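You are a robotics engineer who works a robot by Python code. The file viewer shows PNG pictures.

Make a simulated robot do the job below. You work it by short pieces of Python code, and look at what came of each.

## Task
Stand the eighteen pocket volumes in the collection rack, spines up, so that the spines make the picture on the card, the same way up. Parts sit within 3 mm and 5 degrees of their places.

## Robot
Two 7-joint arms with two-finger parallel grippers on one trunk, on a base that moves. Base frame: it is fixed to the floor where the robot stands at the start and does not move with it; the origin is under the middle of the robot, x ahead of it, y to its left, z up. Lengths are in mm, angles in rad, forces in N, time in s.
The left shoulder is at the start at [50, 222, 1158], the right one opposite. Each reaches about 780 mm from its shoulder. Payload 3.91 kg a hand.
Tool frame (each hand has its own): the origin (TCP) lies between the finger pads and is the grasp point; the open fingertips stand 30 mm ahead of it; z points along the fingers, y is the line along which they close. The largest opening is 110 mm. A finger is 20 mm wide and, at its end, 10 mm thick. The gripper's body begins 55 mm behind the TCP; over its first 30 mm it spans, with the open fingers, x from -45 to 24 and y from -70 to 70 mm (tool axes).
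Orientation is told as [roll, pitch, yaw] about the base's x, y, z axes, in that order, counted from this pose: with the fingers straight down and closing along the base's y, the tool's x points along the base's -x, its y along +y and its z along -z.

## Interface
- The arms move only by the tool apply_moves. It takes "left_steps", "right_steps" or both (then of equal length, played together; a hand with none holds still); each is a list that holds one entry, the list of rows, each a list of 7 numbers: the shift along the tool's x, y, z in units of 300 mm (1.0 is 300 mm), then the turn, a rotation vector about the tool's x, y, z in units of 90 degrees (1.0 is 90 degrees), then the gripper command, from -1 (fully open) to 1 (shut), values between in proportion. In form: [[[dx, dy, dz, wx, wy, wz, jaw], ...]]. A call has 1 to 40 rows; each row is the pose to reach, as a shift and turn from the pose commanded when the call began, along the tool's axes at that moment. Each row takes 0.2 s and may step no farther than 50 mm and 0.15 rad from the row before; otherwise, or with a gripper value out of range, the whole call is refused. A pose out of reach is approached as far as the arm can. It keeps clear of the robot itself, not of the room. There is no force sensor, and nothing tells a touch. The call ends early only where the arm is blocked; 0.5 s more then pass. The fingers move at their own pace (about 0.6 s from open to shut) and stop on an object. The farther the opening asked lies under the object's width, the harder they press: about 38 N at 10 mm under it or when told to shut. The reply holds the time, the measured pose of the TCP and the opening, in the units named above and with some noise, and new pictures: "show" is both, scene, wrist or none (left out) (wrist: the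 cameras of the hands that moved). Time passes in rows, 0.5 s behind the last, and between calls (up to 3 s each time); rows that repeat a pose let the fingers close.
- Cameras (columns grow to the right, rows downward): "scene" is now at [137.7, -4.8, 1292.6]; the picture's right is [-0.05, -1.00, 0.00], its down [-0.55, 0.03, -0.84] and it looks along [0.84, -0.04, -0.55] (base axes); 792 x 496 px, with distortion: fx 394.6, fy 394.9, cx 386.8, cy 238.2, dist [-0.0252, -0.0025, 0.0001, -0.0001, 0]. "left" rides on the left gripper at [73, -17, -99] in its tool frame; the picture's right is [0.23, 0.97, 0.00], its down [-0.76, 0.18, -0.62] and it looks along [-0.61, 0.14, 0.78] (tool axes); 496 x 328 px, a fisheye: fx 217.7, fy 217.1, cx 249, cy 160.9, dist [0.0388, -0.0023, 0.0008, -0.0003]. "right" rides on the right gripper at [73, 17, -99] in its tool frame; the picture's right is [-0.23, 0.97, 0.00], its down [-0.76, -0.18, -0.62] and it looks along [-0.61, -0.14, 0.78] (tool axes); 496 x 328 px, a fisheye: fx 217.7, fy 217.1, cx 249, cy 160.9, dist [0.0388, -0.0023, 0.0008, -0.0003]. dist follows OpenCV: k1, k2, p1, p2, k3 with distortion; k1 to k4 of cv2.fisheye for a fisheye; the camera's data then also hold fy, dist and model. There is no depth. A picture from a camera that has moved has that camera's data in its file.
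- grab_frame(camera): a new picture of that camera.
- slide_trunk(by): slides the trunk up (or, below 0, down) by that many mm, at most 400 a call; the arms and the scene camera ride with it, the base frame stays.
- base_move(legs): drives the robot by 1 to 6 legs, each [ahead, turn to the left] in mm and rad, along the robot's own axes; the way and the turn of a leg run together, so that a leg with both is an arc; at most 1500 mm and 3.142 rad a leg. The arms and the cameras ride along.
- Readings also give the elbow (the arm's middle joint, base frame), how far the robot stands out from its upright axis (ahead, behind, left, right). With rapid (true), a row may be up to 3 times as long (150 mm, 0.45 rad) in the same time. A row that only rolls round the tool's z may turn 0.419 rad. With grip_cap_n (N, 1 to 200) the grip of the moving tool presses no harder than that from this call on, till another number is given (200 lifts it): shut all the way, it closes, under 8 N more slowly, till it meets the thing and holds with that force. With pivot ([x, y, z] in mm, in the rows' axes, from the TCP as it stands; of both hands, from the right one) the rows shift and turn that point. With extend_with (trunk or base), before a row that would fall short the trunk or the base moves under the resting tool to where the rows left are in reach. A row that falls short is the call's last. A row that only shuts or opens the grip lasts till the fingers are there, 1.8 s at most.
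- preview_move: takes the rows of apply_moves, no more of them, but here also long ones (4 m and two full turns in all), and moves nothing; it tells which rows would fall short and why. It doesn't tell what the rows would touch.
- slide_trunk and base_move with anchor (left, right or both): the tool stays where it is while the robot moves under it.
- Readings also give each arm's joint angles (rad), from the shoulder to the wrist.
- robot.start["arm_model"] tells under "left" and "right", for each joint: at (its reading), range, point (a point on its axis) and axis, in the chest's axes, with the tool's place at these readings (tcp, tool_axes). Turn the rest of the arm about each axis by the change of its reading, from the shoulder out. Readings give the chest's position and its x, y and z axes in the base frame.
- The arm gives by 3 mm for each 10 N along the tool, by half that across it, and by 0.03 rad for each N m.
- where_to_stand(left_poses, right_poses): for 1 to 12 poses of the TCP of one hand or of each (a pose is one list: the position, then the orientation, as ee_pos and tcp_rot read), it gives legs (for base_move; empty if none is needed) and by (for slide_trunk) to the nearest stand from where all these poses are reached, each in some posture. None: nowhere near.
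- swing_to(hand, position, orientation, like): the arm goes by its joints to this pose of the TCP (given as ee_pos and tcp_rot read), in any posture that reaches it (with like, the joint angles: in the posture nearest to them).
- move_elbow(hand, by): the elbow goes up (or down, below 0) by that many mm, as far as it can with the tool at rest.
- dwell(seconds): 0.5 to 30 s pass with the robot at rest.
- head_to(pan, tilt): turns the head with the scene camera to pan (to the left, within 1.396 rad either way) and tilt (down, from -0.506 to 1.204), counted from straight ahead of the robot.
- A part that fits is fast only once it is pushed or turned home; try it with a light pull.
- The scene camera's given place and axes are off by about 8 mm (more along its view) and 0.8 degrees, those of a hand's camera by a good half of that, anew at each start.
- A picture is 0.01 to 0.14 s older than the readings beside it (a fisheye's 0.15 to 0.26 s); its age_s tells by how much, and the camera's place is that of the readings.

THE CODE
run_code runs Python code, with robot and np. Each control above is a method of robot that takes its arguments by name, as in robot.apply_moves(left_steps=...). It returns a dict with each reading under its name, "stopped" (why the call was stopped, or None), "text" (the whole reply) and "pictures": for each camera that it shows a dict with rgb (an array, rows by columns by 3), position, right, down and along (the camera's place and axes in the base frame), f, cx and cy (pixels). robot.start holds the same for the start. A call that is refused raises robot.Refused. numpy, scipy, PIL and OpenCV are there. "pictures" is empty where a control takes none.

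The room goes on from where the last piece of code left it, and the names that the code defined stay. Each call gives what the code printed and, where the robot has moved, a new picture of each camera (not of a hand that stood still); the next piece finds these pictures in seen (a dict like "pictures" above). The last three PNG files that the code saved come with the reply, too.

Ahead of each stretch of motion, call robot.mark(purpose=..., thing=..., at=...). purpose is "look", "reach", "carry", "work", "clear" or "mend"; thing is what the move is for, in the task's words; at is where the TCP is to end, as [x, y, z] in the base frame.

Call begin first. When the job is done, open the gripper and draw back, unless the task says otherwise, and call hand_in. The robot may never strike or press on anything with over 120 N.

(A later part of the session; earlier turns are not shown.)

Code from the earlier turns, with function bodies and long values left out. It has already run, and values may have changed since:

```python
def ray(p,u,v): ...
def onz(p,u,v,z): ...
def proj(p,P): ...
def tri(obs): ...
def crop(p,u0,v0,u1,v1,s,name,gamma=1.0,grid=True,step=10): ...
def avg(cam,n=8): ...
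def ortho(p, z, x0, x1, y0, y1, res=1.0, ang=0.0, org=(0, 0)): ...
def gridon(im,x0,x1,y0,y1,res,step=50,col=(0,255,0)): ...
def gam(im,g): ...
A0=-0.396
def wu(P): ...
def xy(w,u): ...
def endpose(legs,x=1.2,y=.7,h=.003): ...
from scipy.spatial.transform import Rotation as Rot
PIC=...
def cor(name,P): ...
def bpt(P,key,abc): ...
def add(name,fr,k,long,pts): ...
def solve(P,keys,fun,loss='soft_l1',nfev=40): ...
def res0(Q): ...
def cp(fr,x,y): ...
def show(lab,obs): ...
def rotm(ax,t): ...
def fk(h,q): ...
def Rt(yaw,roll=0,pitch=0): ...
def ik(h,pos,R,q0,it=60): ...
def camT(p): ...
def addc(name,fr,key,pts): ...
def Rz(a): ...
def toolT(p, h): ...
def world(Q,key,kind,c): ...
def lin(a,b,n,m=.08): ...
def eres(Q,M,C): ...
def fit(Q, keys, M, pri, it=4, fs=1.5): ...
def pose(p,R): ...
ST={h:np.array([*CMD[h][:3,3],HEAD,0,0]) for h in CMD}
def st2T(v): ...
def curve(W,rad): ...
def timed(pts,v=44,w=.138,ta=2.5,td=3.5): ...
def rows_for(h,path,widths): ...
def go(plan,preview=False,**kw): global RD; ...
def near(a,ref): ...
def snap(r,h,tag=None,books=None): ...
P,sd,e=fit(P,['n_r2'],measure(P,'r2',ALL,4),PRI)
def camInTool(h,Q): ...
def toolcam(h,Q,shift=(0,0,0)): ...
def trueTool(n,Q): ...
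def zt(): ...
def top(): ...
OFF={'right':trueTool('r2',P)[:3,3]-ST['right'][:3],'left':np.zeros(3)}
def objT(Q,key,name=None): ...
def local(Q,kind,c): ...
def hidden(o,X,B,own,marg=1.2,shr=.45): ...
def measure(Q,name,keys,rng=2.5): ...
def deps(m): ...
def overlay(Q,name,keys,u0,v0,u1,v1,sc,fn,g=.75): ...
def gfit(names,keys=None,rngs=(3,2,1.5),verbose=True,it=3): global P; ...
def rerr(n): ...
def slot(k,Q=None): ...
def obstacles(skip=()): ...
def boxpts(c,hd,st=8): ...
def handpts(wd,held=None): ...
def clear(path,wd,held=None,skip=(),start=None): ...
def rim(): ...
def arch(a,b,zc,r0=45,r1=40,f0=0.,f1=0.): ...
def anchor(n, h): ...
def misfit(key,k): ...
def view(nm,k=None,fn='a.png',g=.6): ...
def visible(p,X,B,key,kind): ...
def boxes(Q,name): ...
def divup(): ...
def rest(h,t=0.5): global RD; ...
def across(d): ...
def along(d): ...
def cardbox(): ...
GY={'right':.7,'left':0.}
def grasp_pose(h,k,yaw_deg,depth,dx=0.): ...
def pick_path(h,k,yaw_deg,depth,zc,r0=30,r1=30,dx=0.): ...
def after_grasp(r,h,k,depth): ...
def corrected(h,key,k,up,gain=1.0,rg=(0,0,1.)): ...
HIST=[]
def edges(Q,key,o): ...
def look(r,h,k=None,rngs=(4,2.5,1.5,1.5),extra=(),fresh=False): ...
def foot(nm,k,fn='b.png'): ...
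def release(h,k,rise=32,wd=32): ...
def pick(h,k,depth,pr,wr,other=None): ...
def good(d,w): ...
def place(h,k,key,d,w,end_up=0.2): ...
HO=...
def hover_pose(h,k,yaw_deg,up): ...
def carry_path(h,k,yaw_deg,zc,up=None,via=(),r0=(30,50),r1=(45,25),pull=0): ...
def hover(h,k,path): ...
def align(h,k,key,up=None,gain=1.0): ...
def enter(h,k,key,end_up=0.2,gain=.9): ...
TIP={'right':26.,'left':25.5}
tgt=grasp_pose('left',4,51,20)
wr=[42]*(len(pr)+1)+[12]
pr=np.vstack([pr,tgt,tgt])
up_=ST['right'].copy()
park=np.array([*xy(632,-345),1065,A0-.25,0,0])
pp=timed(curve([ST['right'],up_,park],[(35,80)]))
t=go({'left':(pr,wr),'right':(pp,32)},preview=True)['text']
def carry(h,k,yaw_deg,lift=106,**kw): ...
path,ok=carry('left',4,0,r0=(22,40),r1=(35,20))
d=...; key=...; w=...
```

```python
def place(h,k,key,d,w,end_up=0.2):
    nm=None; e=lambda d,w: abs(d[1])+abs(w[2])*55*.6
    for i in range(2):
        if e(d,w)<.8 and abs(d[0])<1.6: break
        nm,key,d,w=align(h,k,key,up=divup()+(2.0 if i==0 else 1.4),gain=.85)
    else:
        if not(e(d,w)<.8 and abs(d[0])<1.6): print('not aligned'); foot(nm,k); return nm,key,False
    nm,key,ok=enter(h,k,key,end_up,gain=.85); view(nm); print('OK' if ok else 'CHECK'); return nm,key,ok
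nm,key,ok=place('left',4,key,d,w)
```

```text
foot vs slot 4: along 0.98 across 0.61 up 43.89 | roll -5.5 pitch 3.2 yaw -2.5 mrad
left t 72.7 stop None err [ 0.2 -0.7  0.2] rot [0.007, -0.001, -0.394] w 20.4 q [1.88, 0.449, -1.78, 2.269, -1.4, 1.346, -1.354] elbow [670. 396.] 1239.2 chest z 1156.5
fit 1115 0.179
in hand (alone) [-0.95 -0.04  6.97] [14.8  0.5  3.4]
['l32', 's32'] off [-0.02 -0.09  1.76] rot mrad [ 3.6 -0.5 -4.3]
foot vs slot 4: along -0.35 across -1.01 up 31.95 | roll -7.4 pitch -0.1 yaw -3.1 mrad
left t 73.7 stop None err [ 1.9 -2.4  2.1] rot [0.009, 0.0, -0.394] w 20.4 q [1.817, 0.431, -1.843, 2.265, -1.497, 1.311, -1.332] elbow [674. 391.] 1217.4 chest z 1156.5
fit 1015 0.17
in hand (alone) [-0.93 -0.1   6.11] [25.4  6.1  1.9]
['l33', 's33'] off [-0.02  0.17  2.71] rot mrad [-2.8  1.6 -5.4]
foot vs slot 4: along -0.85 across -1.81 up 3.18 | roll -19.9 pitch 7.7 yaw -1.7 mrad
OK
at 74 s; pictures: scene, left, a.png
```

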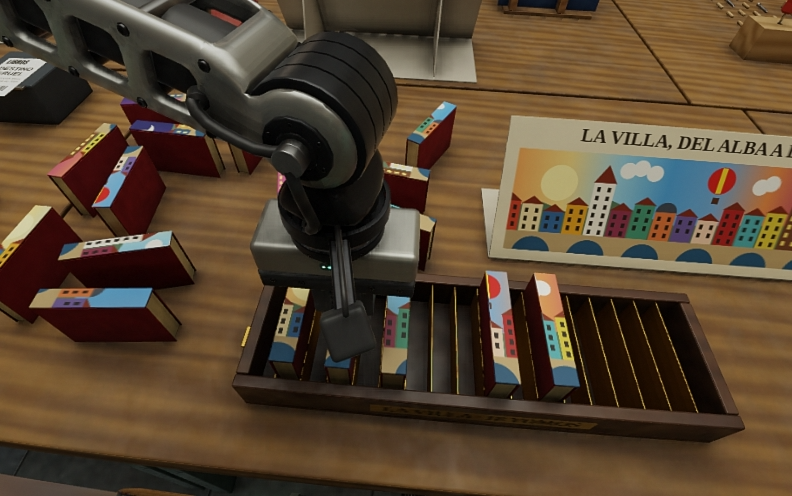

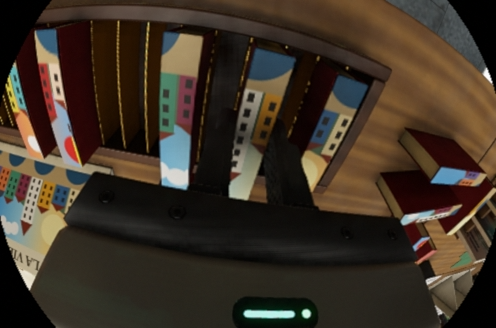

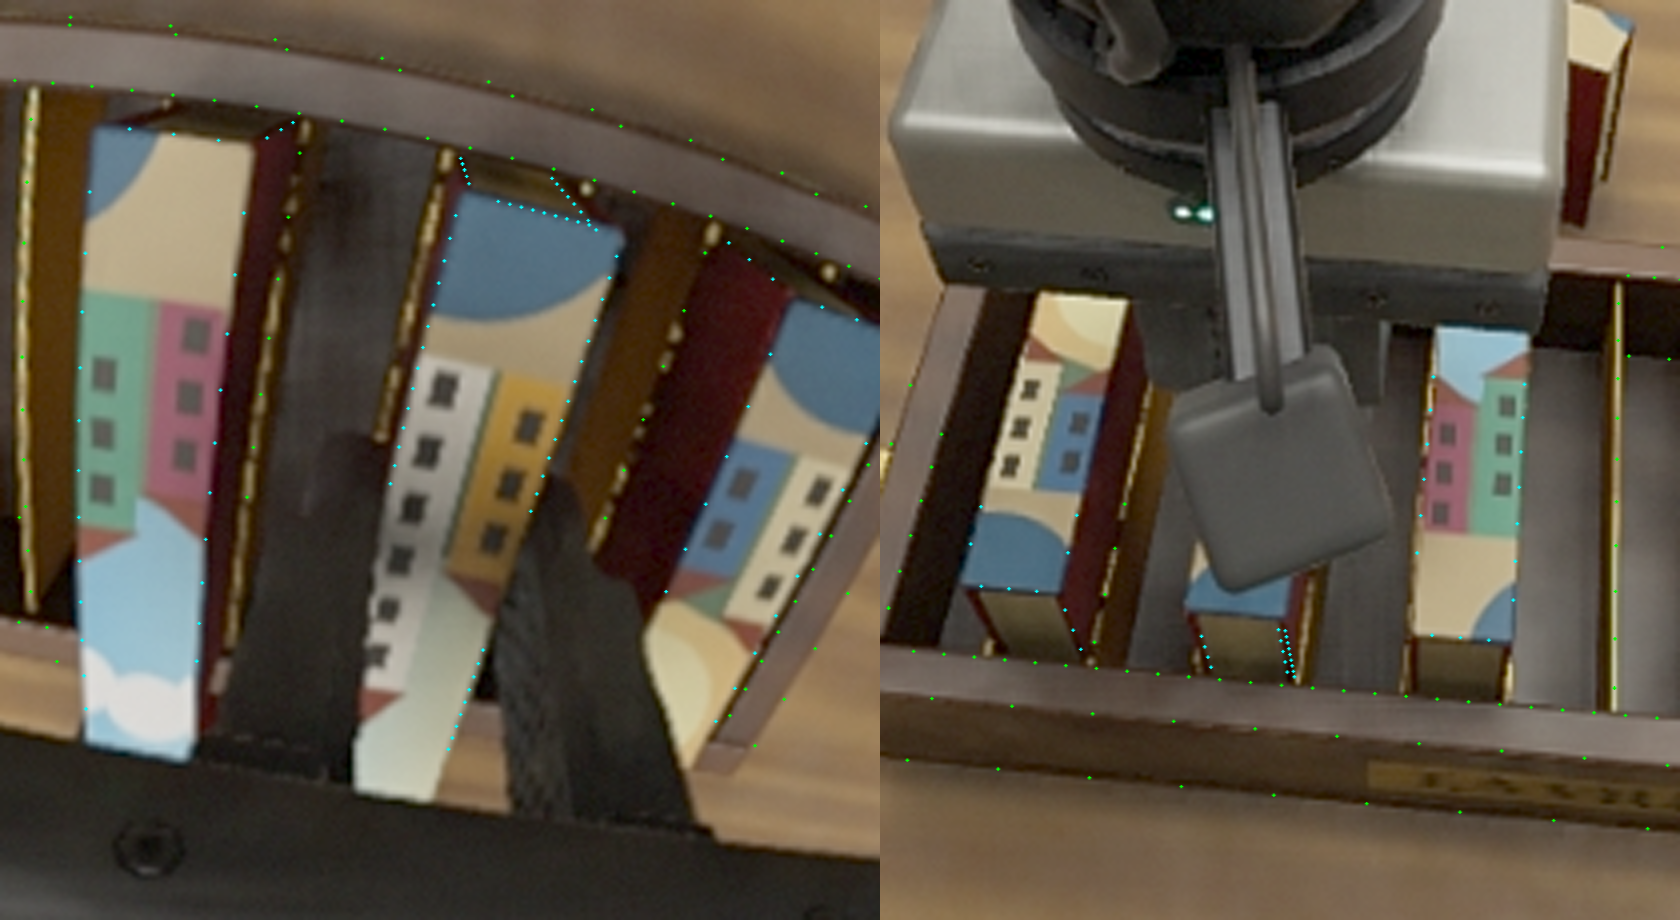

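```python
def reach(h,k,yaw_deg,depth,zc=1005,r0=(15,50),r1=(50,30),**kw):
    pr,wr=pick_path(h,k,yaw_deg,depth,zc,r0=r0,r1=r1,**kw)
    clear(pr,wr,skip=['b%d'%k],start=ST[h]); t=go({h:(pr,wr)},preview=True)['text']; print(len(pr),t)
    return pr,wr,t.startswith('every row')
r=release('left',4)
HO['left',0]=(np.array([.4,.5,-.3]),np.array([.002,0,-.002]))
pr,wr,ok=reach('left',8,96,20)
if ok: nm=pick('left',8,20,pr,wr)
```

```text
left t 75.1 stop None err [ 2.1 -0.1  2.2] rot [0.0, 0.001, -0.395] w 32.4 q [1.887, 0.457, -1.784, 2.269, -1.395, 1.339, -1.363] elbow [666. 398.] 1240.1 chest z 1157.4
clear 16k4 23k4 29 30 31 31 32 41 57 65 55 51 46 36 21b5 16b5 15b5 15b5 29
19 every row is in reach
left t 79.3 stop None err [ 1.7 -1.7 -0.4] rot [0.002, 0.0, 1.282] w 20.4 q [1.892, 1.513, -1.998, 2.459, -1.641, 1.491, -0.501] elbow [446. 584.] 1157.6 chest z 1155.9
fit 1176 0.156
in hand (alone) [-1.66 -0.21  5.87] [-5.1  0.9  1.1]
['l34', 's34'] off [ 1.17 -1.11 -1.07] rot mrad [-1.3  1.3 -1. ]
foot vs slot 10: along -1.03 across 0.81 up -0.14 | roll 6.7 pitch 3.6 yaw -2.0 mrad
foot vs slot 4: along 0.05 across -0.22 up -0.12 | roll 0.6 pitch 1.3 yaw 2.5 mrad
at 79 s; pictures: scene, left, a.png
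```

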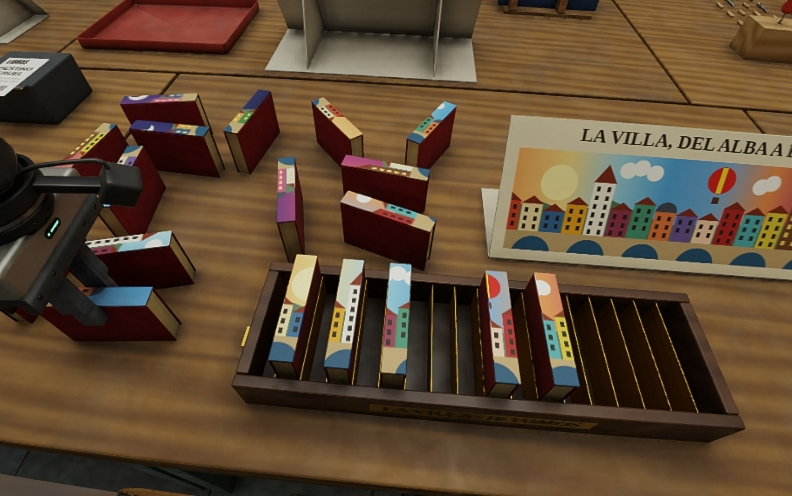

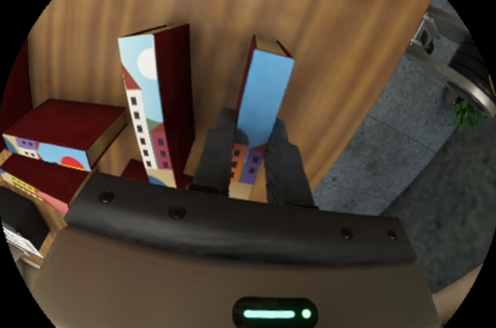

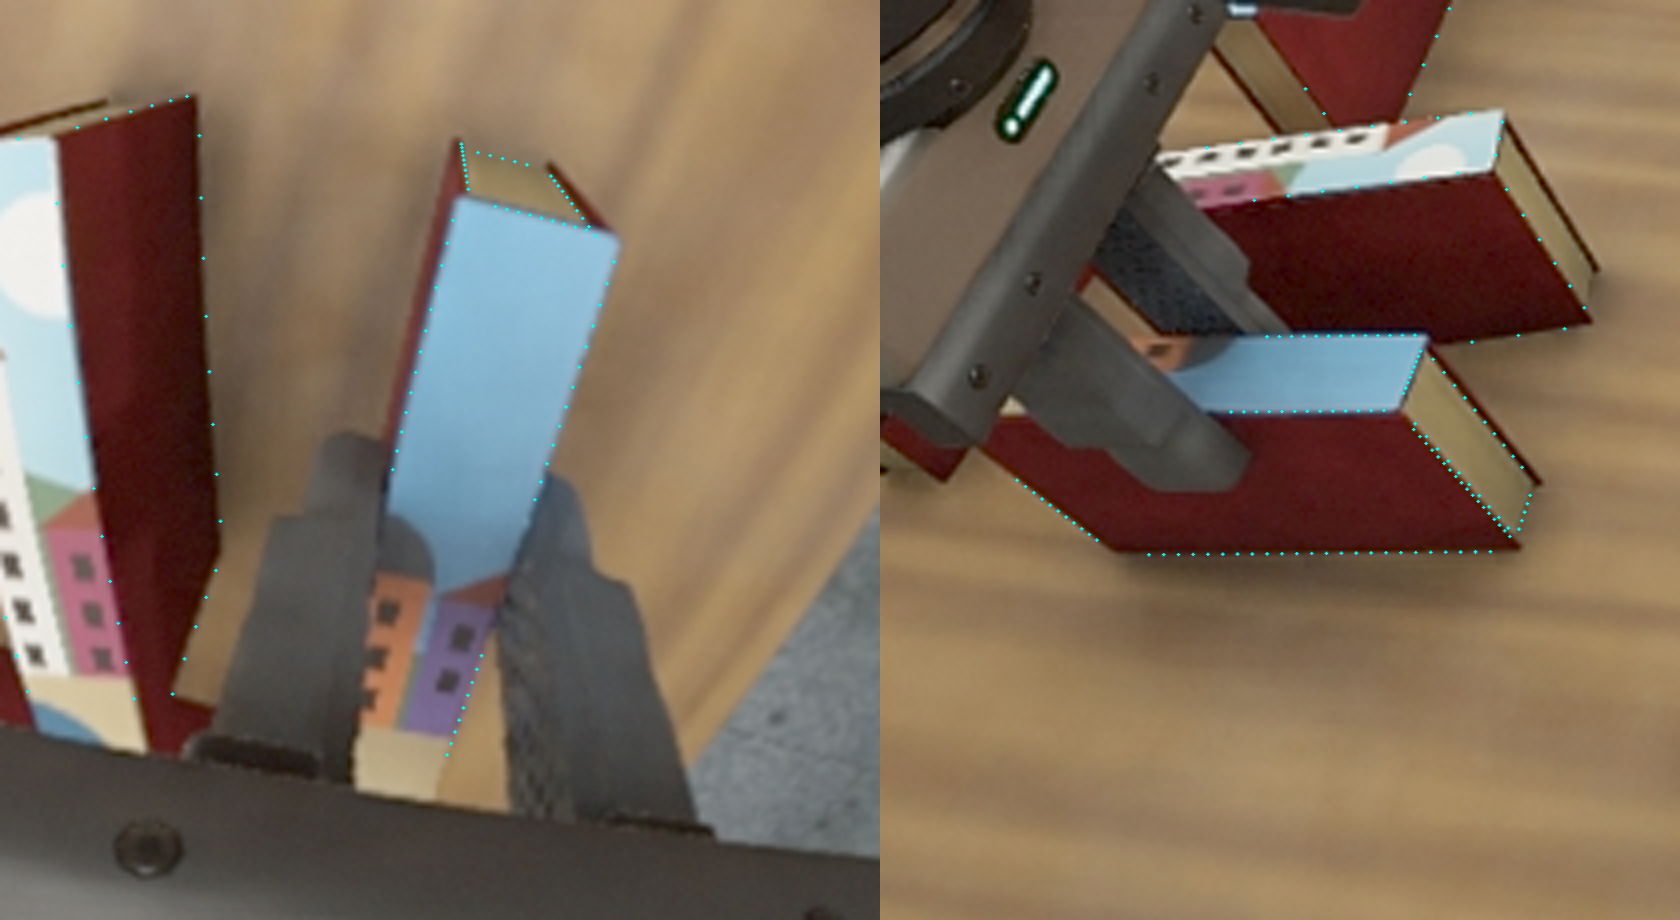

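```python
p=cor(nm[1],P); T=trueTool(nm[0],P); u,v=proj(p,T[:3,3]+[0,0,-50]).astype(int); u=int(np.clip(u,100,692)); v=int(np.clip(v,115,381))
uv=cp((u-100,v-115,4),1251-880,456); o,dd=ray(p,*uv); R,t=objT(P,PIC[nm[0]]['books'][-1]); ol=(o-t)@R; dl=dd@R; s_=np.sign(ol[1])*P['dim'][1]/2; X=ol+dl*(s_-ol[1])/dl[1]
print('tip corner in book frame',X,'depth',P['dim'][2]-X[2],'TIP',P['g8'][2]+P['dim'][2]-X[2])
crop(p,int(uv[0])-30,int(uv[1])-25,int(uv[0])+20,int(uv[1])+20,14,'c.png',.55,step=5)
path,ok=carry('left',8,180,r0=(22,40),r1=(35,20))
if ok: nm,key,d,w=hover('left',8,path)
```

```text
tip corner in book frame [-9.94  10.291 53.581] depth 20.87712516700428 TIP 26.746948162073934
clear 26 32 34 40 58 61 38 24k2 24k2 24k2 24k2 24k2 24k6 24k6 20k6 22rac 8rac 3rac
18 every row is in reach
left t 83.4 stop None err [-0.5  0.7 -0.5] rot [-0.003, -0.001, 2.746] w 20.4 q [2.138, 0.058, -1.927, 2.005, -1.129, 1.089, 1.745] elbow [657. 282.] 1314.8 chest z 1157.8
t 83.9 [ 0.6 -0.4  0.2] [-0.003, -0.001, 2.746] [2.136, 0.058, -1.929, 2.002, -1.131, 1.089, 1.744]
fit 1285 0.153
in hand (alone) [-1.48 -0.23  5.42] [-3.8  1.   0.5]
['l35', 's35'] off [-0.47  0.17 -1.47] rot mrad [-0.1  4.6 -1.1]
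foot vs slot 8: along -0.58 across 0.14 up 43.28 | roll -0.8 pitch 3.6 yaw -0.9 mrad
at 84 s; pictures: scene, left, c.png, a.png, b.png
```

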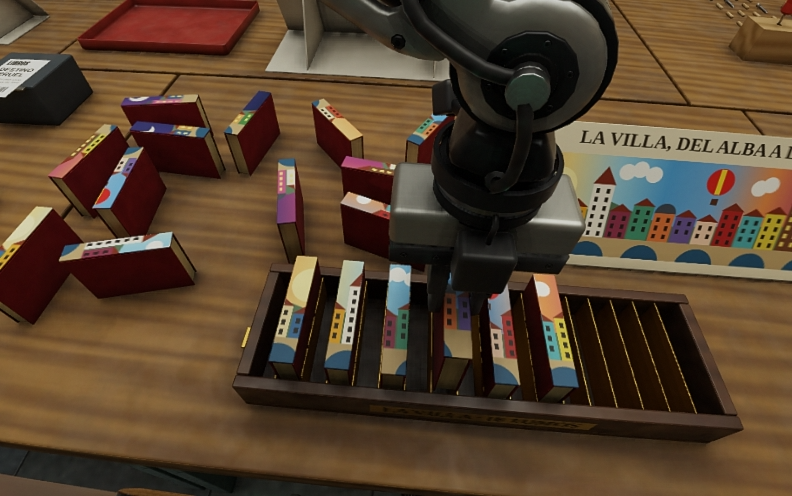

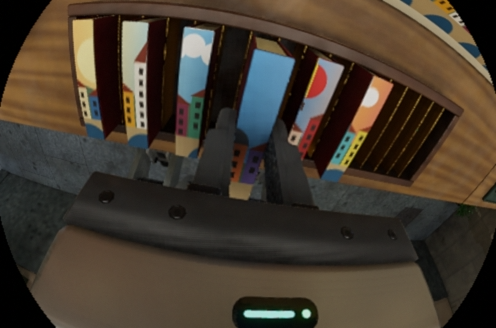

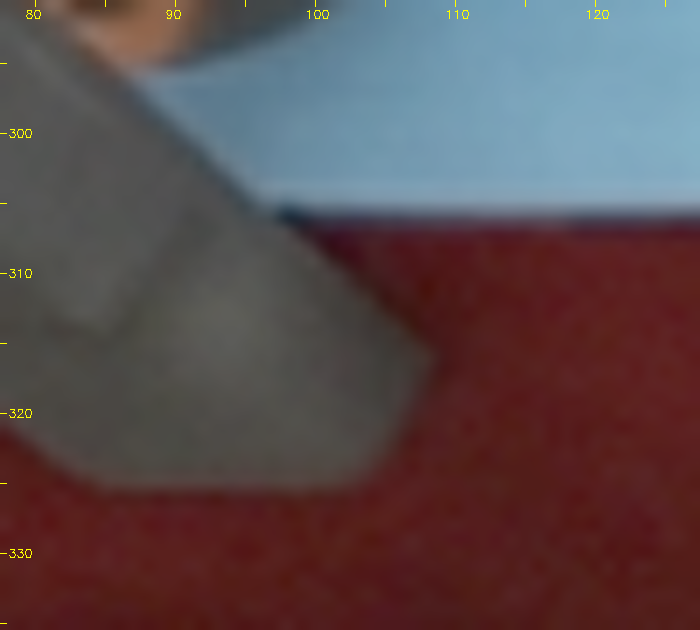

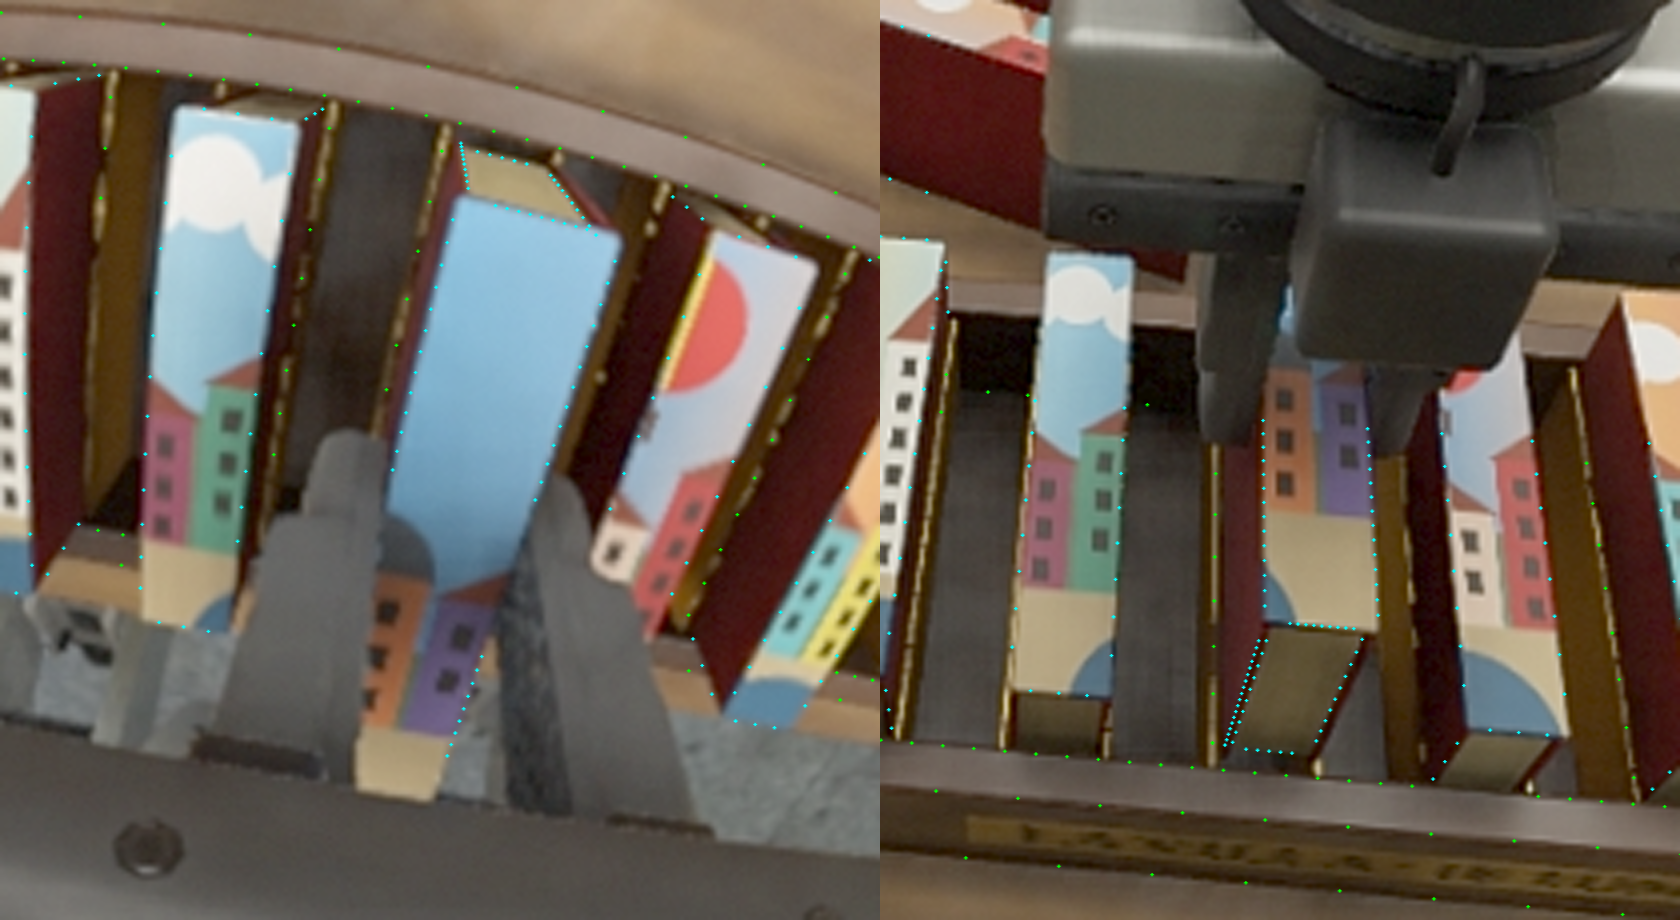

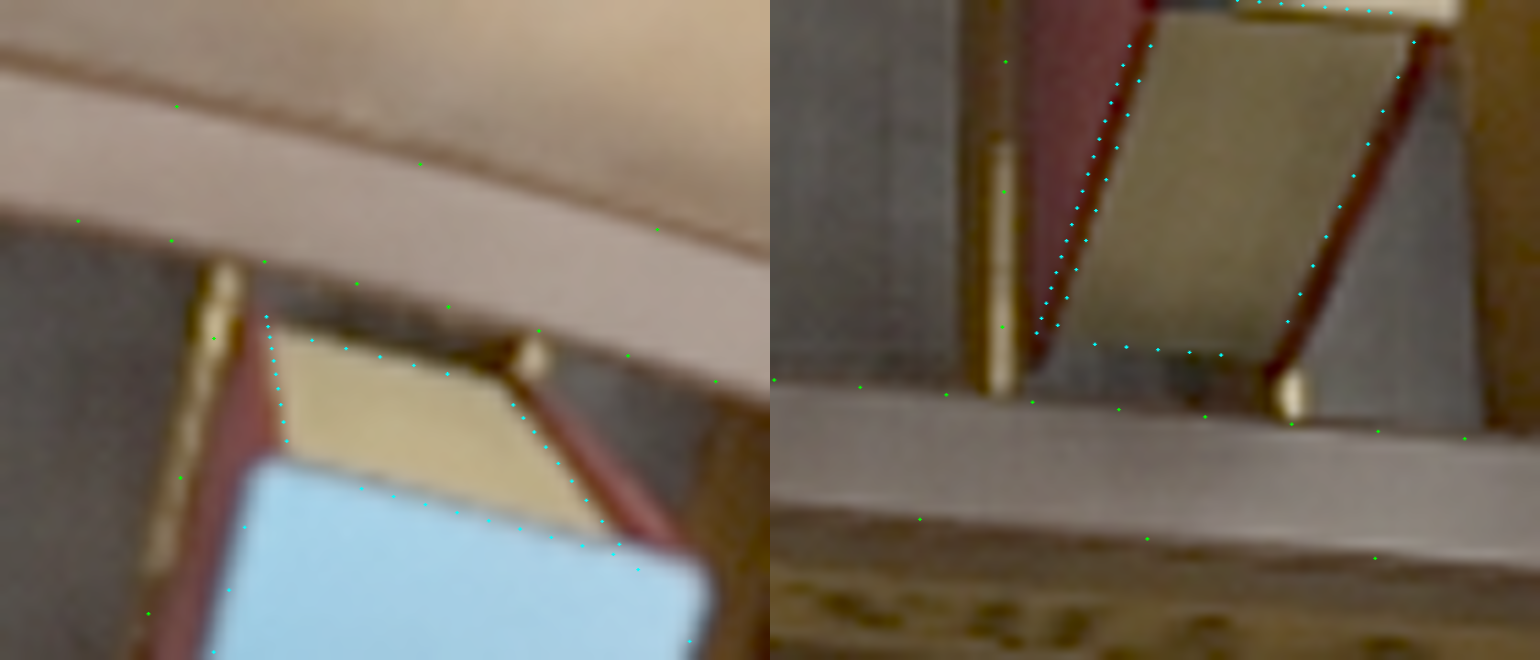

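```python
TIP['left']=26.
nm,key,ok=place('left',8,key,d,w)
```

```text
foot vs slot 8: along -0.58 across 0.14 up 43.28 | roll -0.8 pitch 3.6 yaw -0.9 mrad
left t 84.8 stop None err [ 0.6 -1.8 -0.1] rot [-0.003, -0.001, 2.746] w 20.4 q [2.117, 0.045, -1.953, 2.002, -1.159, 1.065, 1.754] elbow [661. 280.] 1306.3 chest z 1157.8
fit 1257 0.158
in hand (alone) [-1.46 -0.31  5.4 ] [-0.8  1.4  2.6]
['l36', 's36'] off [-0.12  0.27  0.58] rot mrad [-0.8  3.8 -3.2]
foot vs slot 8: along 0.38 across 0.36 up 32.87 | roll 1.4 pitch 2.4 yaw -4.3 mrad
left t 86.0 stop None err [ 0.8 -1.3  1.7] rot [-0.003, -0.003, 2.746] w 20.4 q [2.068, 0.012, -2.014, 1.998, -1.227, 1.007, 1.785] elbow [667. 269.] 1295.1 chest z 1157.8
fit 1177 0.172
in hand (alone) [-1.48 -0.21  5.84] [6.7 5.9 1.9]
['l37', 's37'] off [0.56 0.36 1.64] rot mrad [ 0.1  5.  -4.3]
foot vs slot 8: along 1.16 across 0.88 up 2.90 | roll 9.1 pitch -0.9 yaw -3.3 mrad
OK
at 86 s; pictures: scene, left, a.png
```

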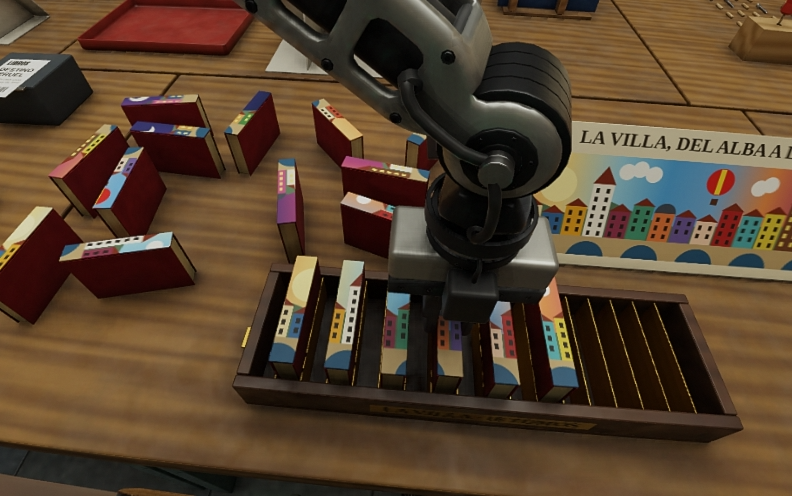

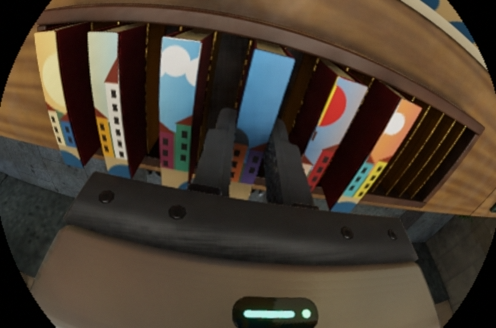

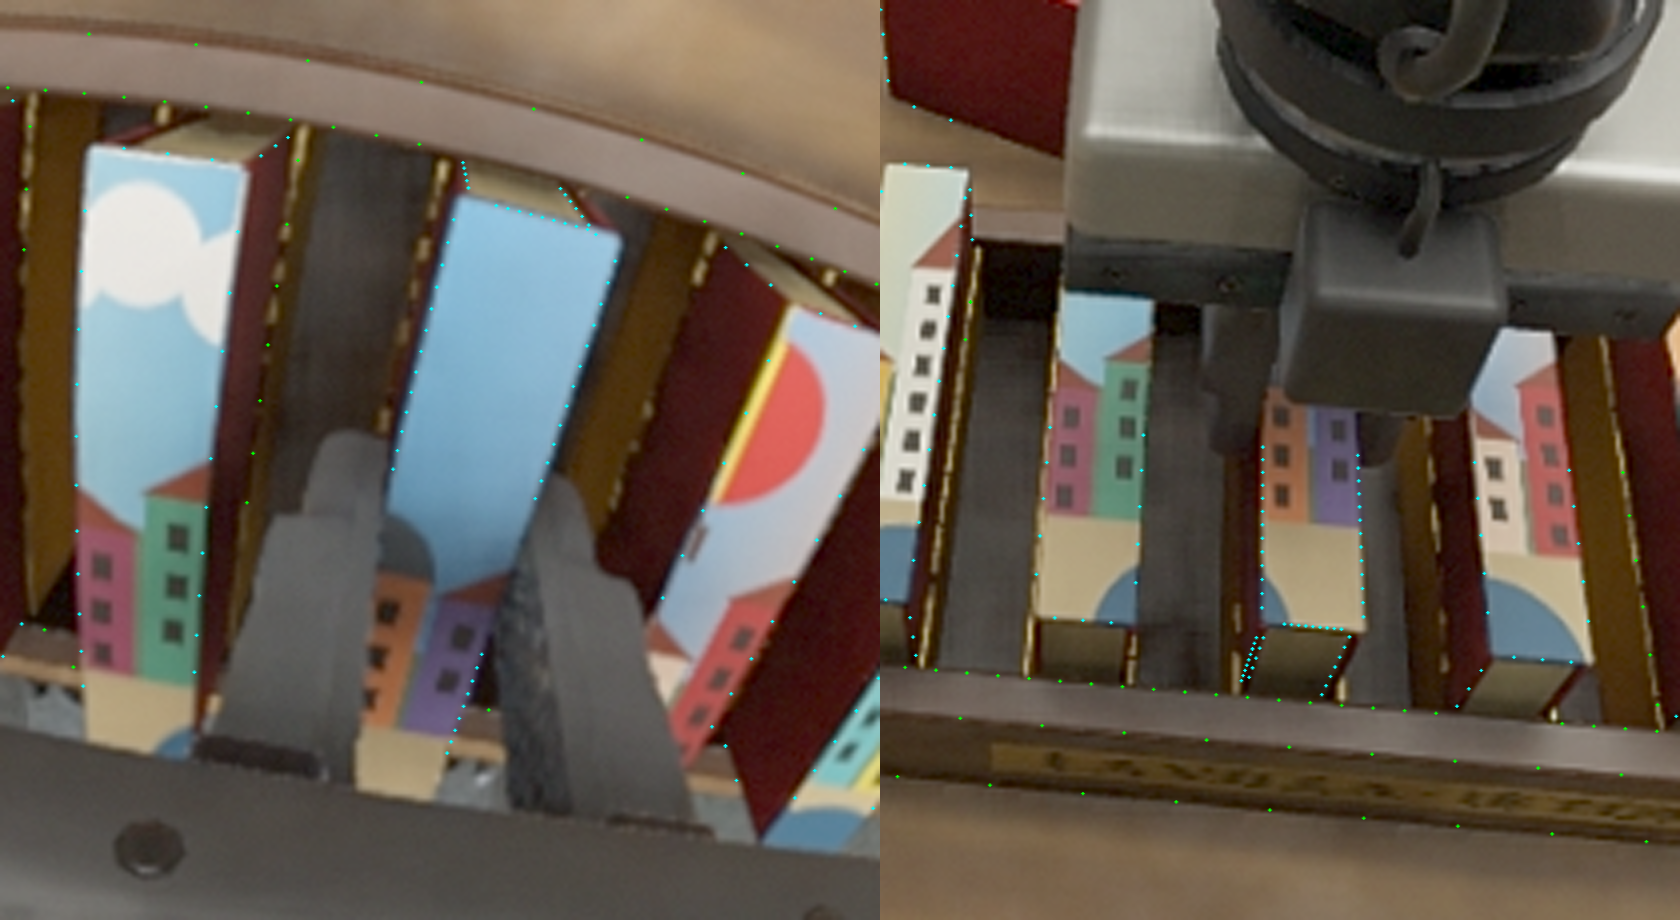

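```python
r=release('left',8)
HO['left',1]=(np.array([-.4,.2,-1.2]),np.array([0,.004,-.002])); OFF['left']=np.array([0,0,-1.1]); GY['left']=-.2
pr,wr,ok=reach('left',9,187,12)
if ok: nm=pick('left',9,12,pr,wr)
```

```text
left t 87.5 stop None err [ 1.3 -0.6 -0.1] rot [-0.003, -0.003, 2.746] w 32.2 q [2.115, 0.049, -1.946, 2.0, -1.155, 1.073, 1.751] elbow [663. 282.] 1305.6 chest z 1157.8
clear 16k8 25k8 30 31 31 31 40 42 46 58 63 37 32 30 30 44
16 every row is in reach
left t 91.0 stop None err [-0.8 -0.7 -1.7] rot [-0.002, -0.003, 2.865] w 20.1 q [1.979, 1.145, -2.145, 1.731, -1.438, 1.353, 0.66] elbow [537. 551.] 1200.8 chest z 1157.2
fit 1354 0.16
in hand (alone) [ 0.96 -0.38 12.13] [-3.1  3.6 -0.4]
['l38', 's38'] off [-0.74 -0.34 -2.79] rot mrad [2.3 3.1 2.3]
foot vs slot 4: along 0.19 across -0.41 up -0.08 | roll -1.9 pitch -0.0 yaw 2.9 mrad
foot vs slot 8: along 0.87 across 0.48 up -0.23 | roll 7.5 pitch 3.9 yaw -1.9 mrad
at 91 s; pictures: scene, left, a.png
```

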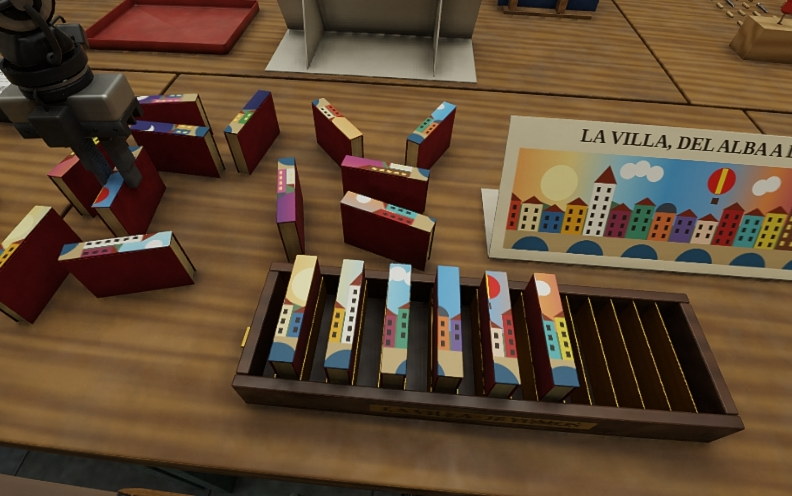

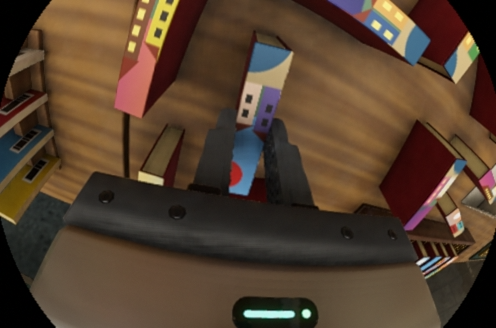

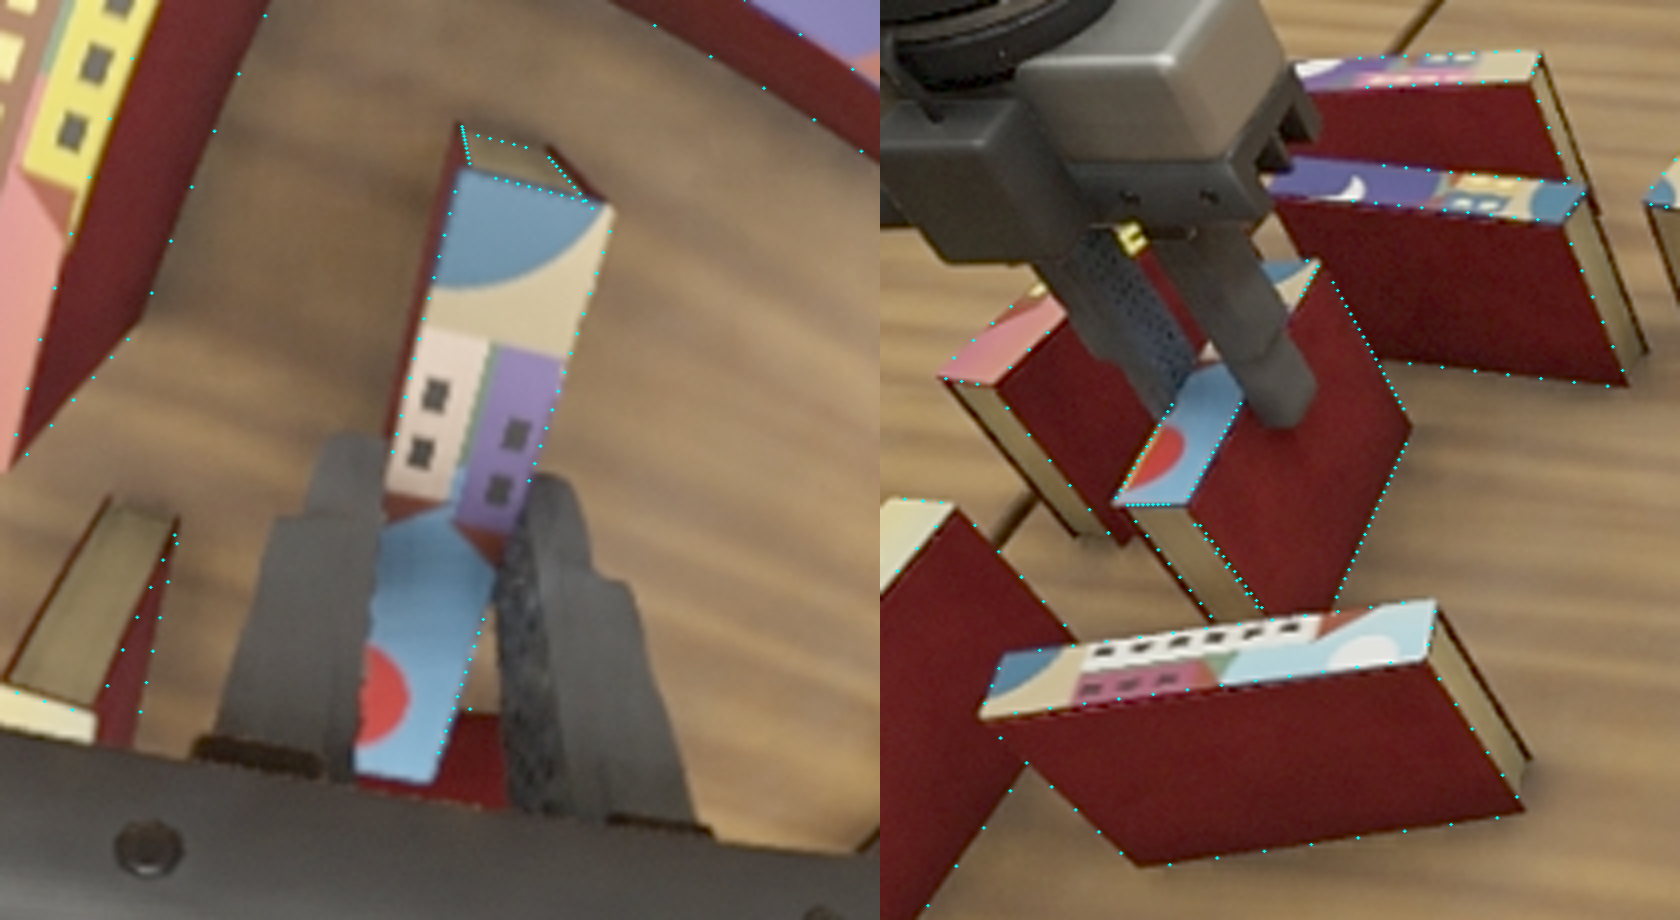

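```python
path,ok=carry('left',9,0,up=80.5,r0=(22,40),r1=(35,18))
if ok: nm,key,d,w=hover('left',9,path)
```

```text
clear 31 31 31 38 52 47 43 41 40 40 40 40 40 40 39 33 32 31 31 31 31 31 31 31 31 31 29 23k8 11k10 6k10
30 left hand would fall short: row 27, 28, 29, 30 (row 27: the arm would meet the robot's body; short by 4.0 mm and 1.553 rad; another posture of the arm reaches the last pose; with extend_with the robot looks for a place from which the rows are in reach)
at 91 s; pictures: scene
```

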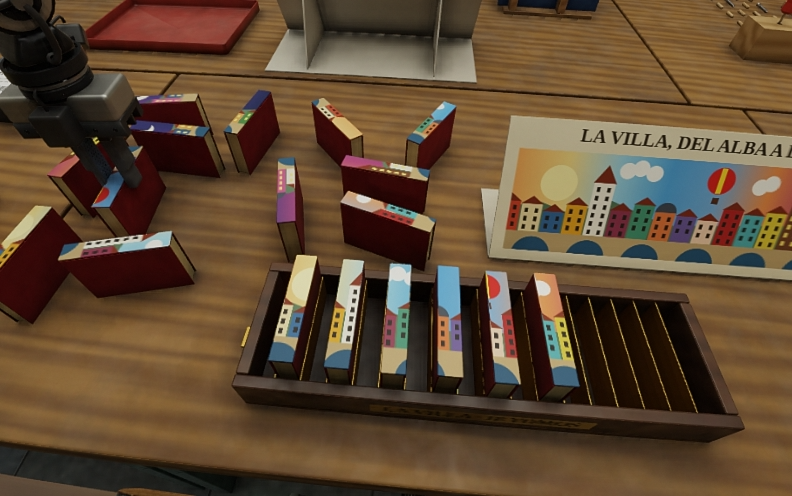

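```python
def rows_for(h,path,widths):
    T0=st2T(ST[h]); out=[]; prev=np.zeros(3)
    for v,wd in zip(path,widths):
        D=np.linalg.inv(T0)@st2T(v); rv=Rot.from_matrix(D[:3,:3]).as_rotvec(); n=np.linalg.norm(rv)
        if n>1 and rv@prev<0: rv=rv-2*np.pi*rv/n
        prev=rv; out.append([*map(float,D[:3,3]/300),*map(float,rv/(np.pi/2)),float(np.clip(1-wd/55,-1,1))])
    return out
print(np.array(rows_for('left',path,[12]*len(path)))[22:].round(3))
path,ok=carry('left',9,0,up=80.5,r0=(22,40),r1=(35,18))
```

```text
[[-0.562  1.081 -0.371 -0.001  0.003  1.684  0.782]
 [-0.591  1.136 -0.371 -0.001  0.003  1.77   0.782]
 [-0.62   1.192 -0.371 -0.001  0.003  1.857  0.782]
 [-0.648  1.245 -0.371 -0.001  0.003  1.94   0.782]
 [-0.67   1.288 -0.363 -0.     0.004  2.007  0.782]
 [-0.686  1.319 -0.344 -0.     0.004  2.055  0.782]
 [-0.692  1.33  -0.304 -0.     0.004  2.072  0.782]
 [-0.692  1.33  -0.288 -0.     0.004  2.072  0.782]]
clear 31 31 31 38 52 47 43 41 40 40 40 40 40 40 39 33 32 31 31 31 31 31 31 31 31 31 29 23k8 11k10 6k10
30 every row is in reach
at 91 s; pictures: scene
```

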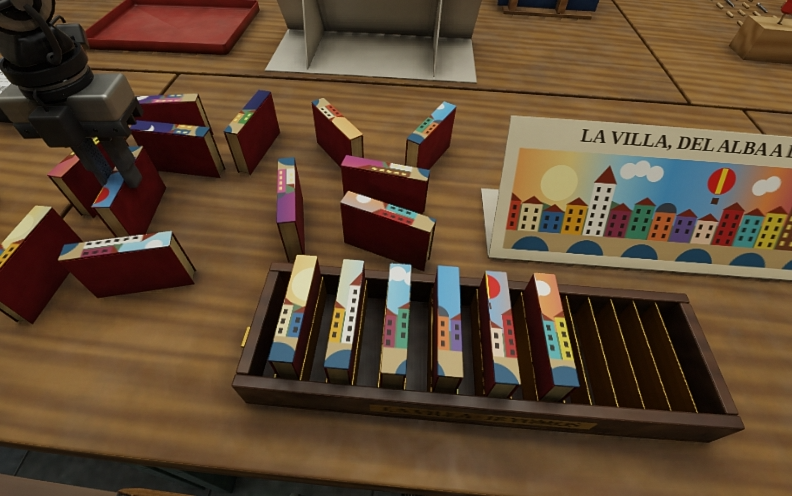

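```python
nm,key,d,w=hover('left',9,path)
```

```text
left t 97.4 stop None err [ 1.5 -1.4  0.8] rot [-0.006, 0.0, -0.39] w 20.1 q [1.904, 0.072, -1.597, 1.902, -1.257, 1.457, -1.311] elbow [684. 284.] 1254.1 chest z 1157.5
t 97.9 [ 1.4 -1.3  0.9] [-0.006, 0.001, -0.39] [1.904, 0.072, -1.597, 1.902, -1.257, 1.457, -1.311]
fit 1522 0.177
in hand (alone) [ 0.98 -0.32 12.19] [ 0.8  7.3 -2. ]
['l39', 's39'] off [0.4  0.1  0.16] rot mrad [-2.8  1.   2.7]
foot vs slot 9: along -0.65 across -0.97 up 80.91 | roll -7.5 pitch 8.3 yaw 6.4 mrad
at 98 s; pictures: scene, left, a.png, b.png
```

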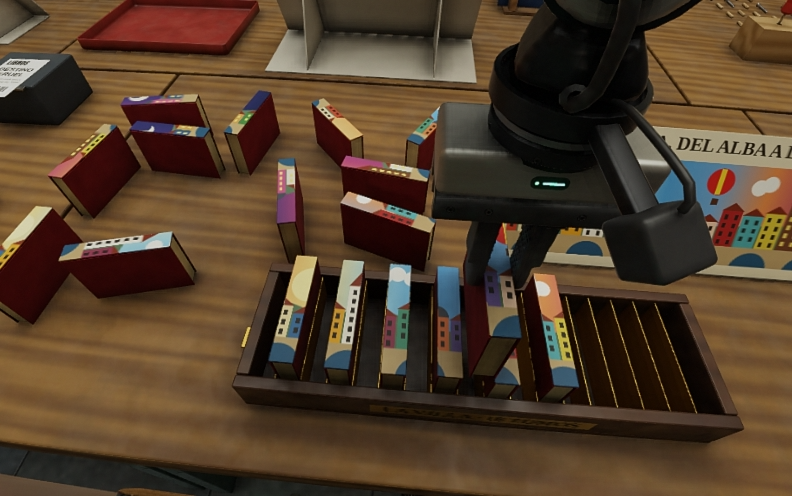

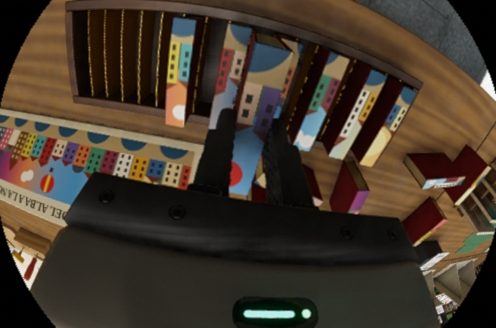

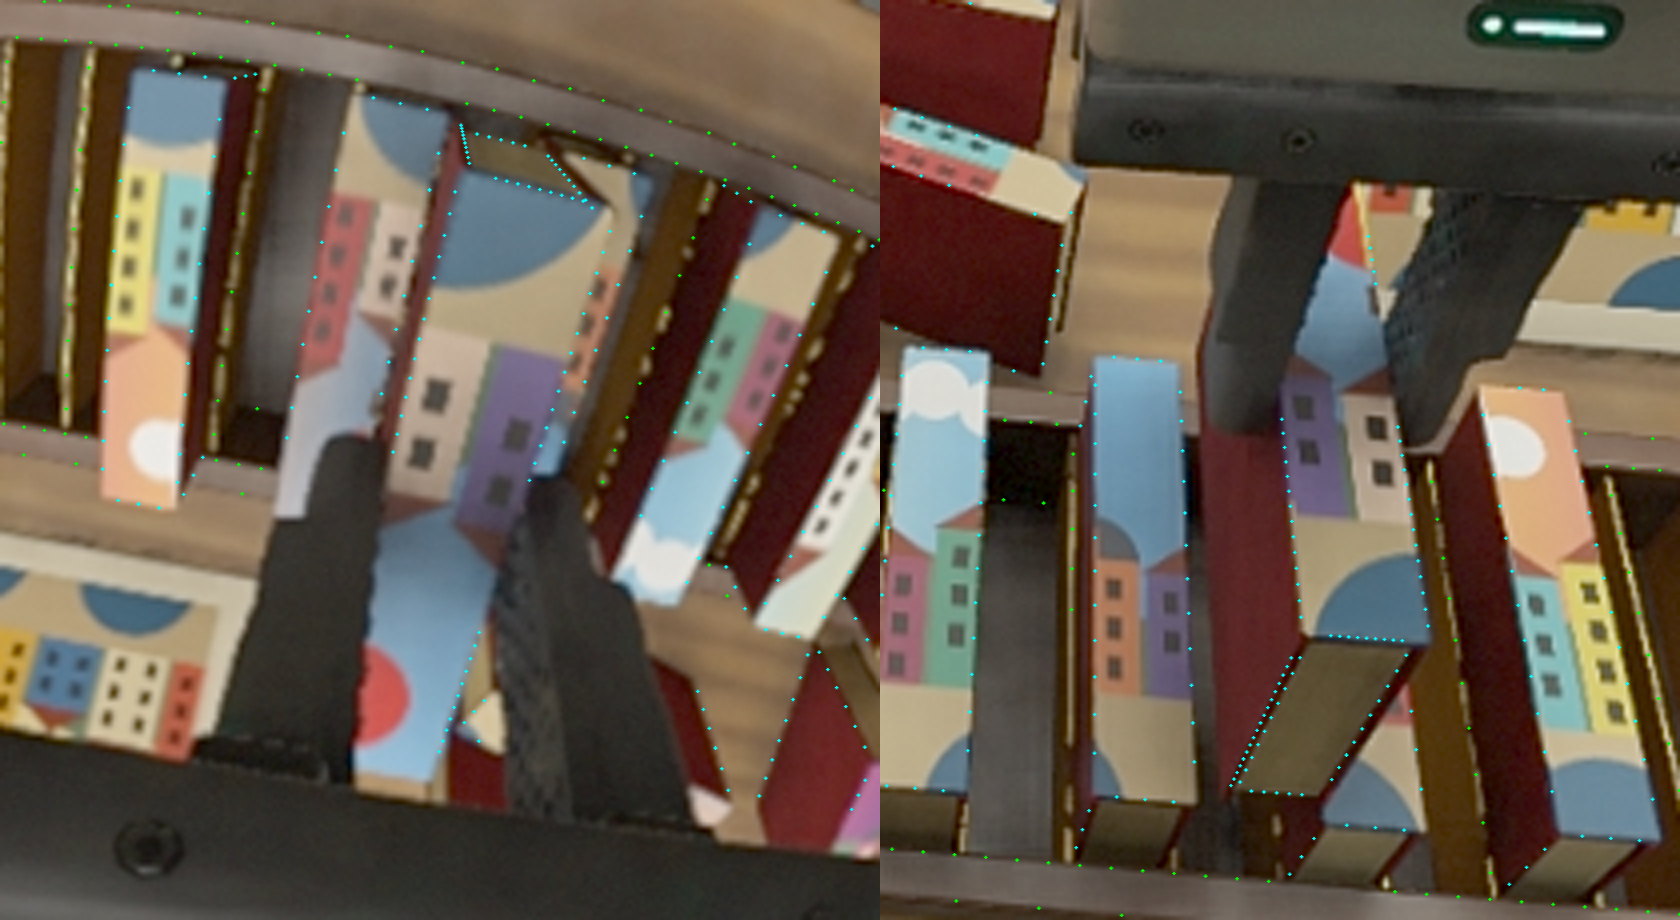

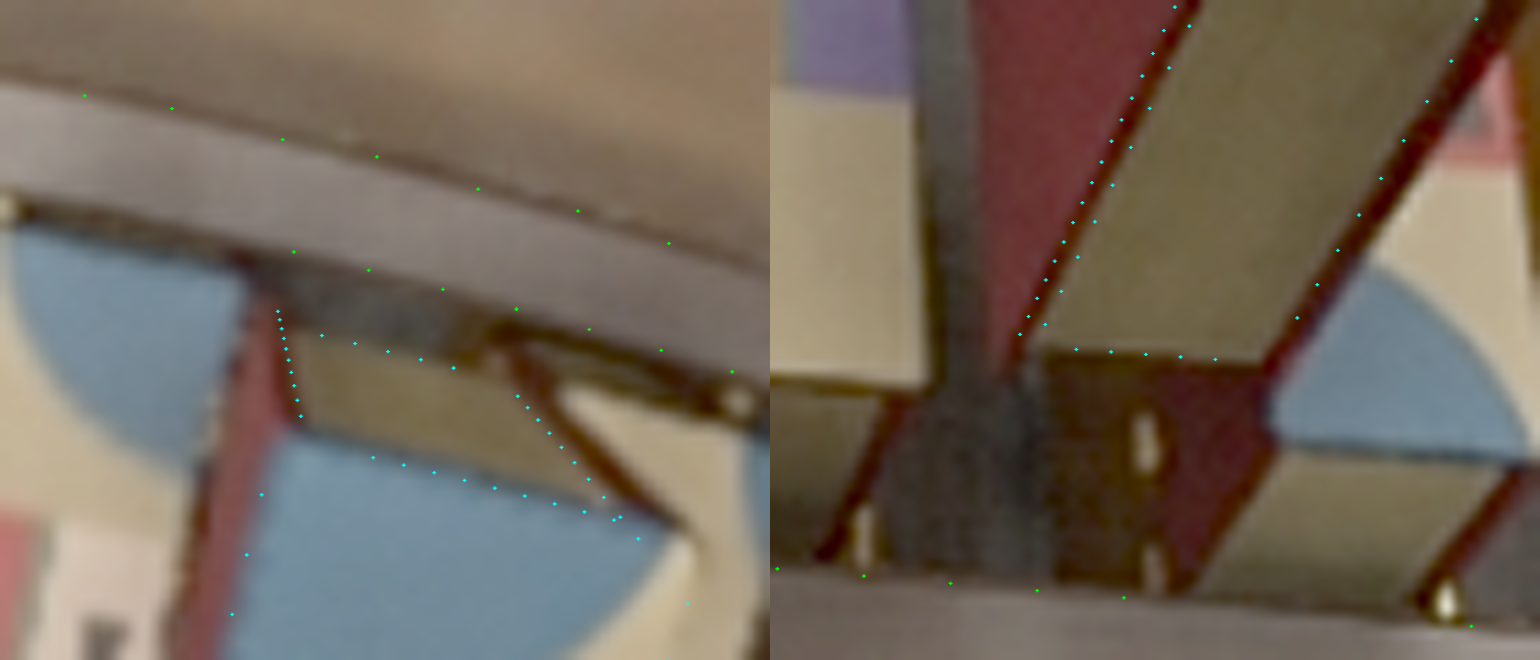

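```python
def descend(h,k,key):
    d0,w0=misfit(key,k); tgt=corrected(h,key,k,divup()+3.2,.9,rg=(.6,0,.9)); a=tgt.copy(); a[2]=ST[h][2]-3
    path=np.vstack([a,timed(curve([a,tgt],[]),v=20,ta=1,td=2.5)])
    r=go({h:(path,12)}); r=rest(h); nm=look(r,h,k,rngs=(3,2,1.5)); key=PIC[nm[0]]['books'][-1]; d,w=misfit(key,k); HIST.append((h,k,d0,w0,.9,d,w)); view(nm); foot(nm,k); return nm,key,d,w
nm,key,d,w=descend('left',9,key)
```

```text
foot vs slot 9: along -0.65 across -0.97 up 80.91 | roll -7.5 pitch 8.3 yaw 6.4 mrad
left t 99.4 stop None err [-0.2  0.1  0.2] rot [0.004, 0.002, -0.4] w 20.1 q [1.84, 0.056, -1.676, 1.927, -1.346, 1.4, -1.293] elbow [690. 279.] 1232.1 chest z 1157.5
t 99.9 [-0.1  0.1 -0.2] [0.004, 0.002, -0.4] [1.84, 0.056, -1.676, 1.927, -1.346, 1.398, -1.293]
fit 1398 0.179
in hand (alone) [ 0.95 -0.3  12.36] [-1.9  6.8 -1.3]
fit 2928 0.179
in hand (all)   [ 0.96 -0.32 12.28] [-1.8  6.9 -1.7]
['l40', 's40'] off [-0.5   0.43 -0.67] rot mrad [ 1.2  2.6 -0.6]
foot vs slot 9: along -1.05 across 0.80 up 40.08 | roll 3.7 pitch 9.5 yaw -2.9 mrad
at 100 s; pictures: scene, left, a.png, b.png
```

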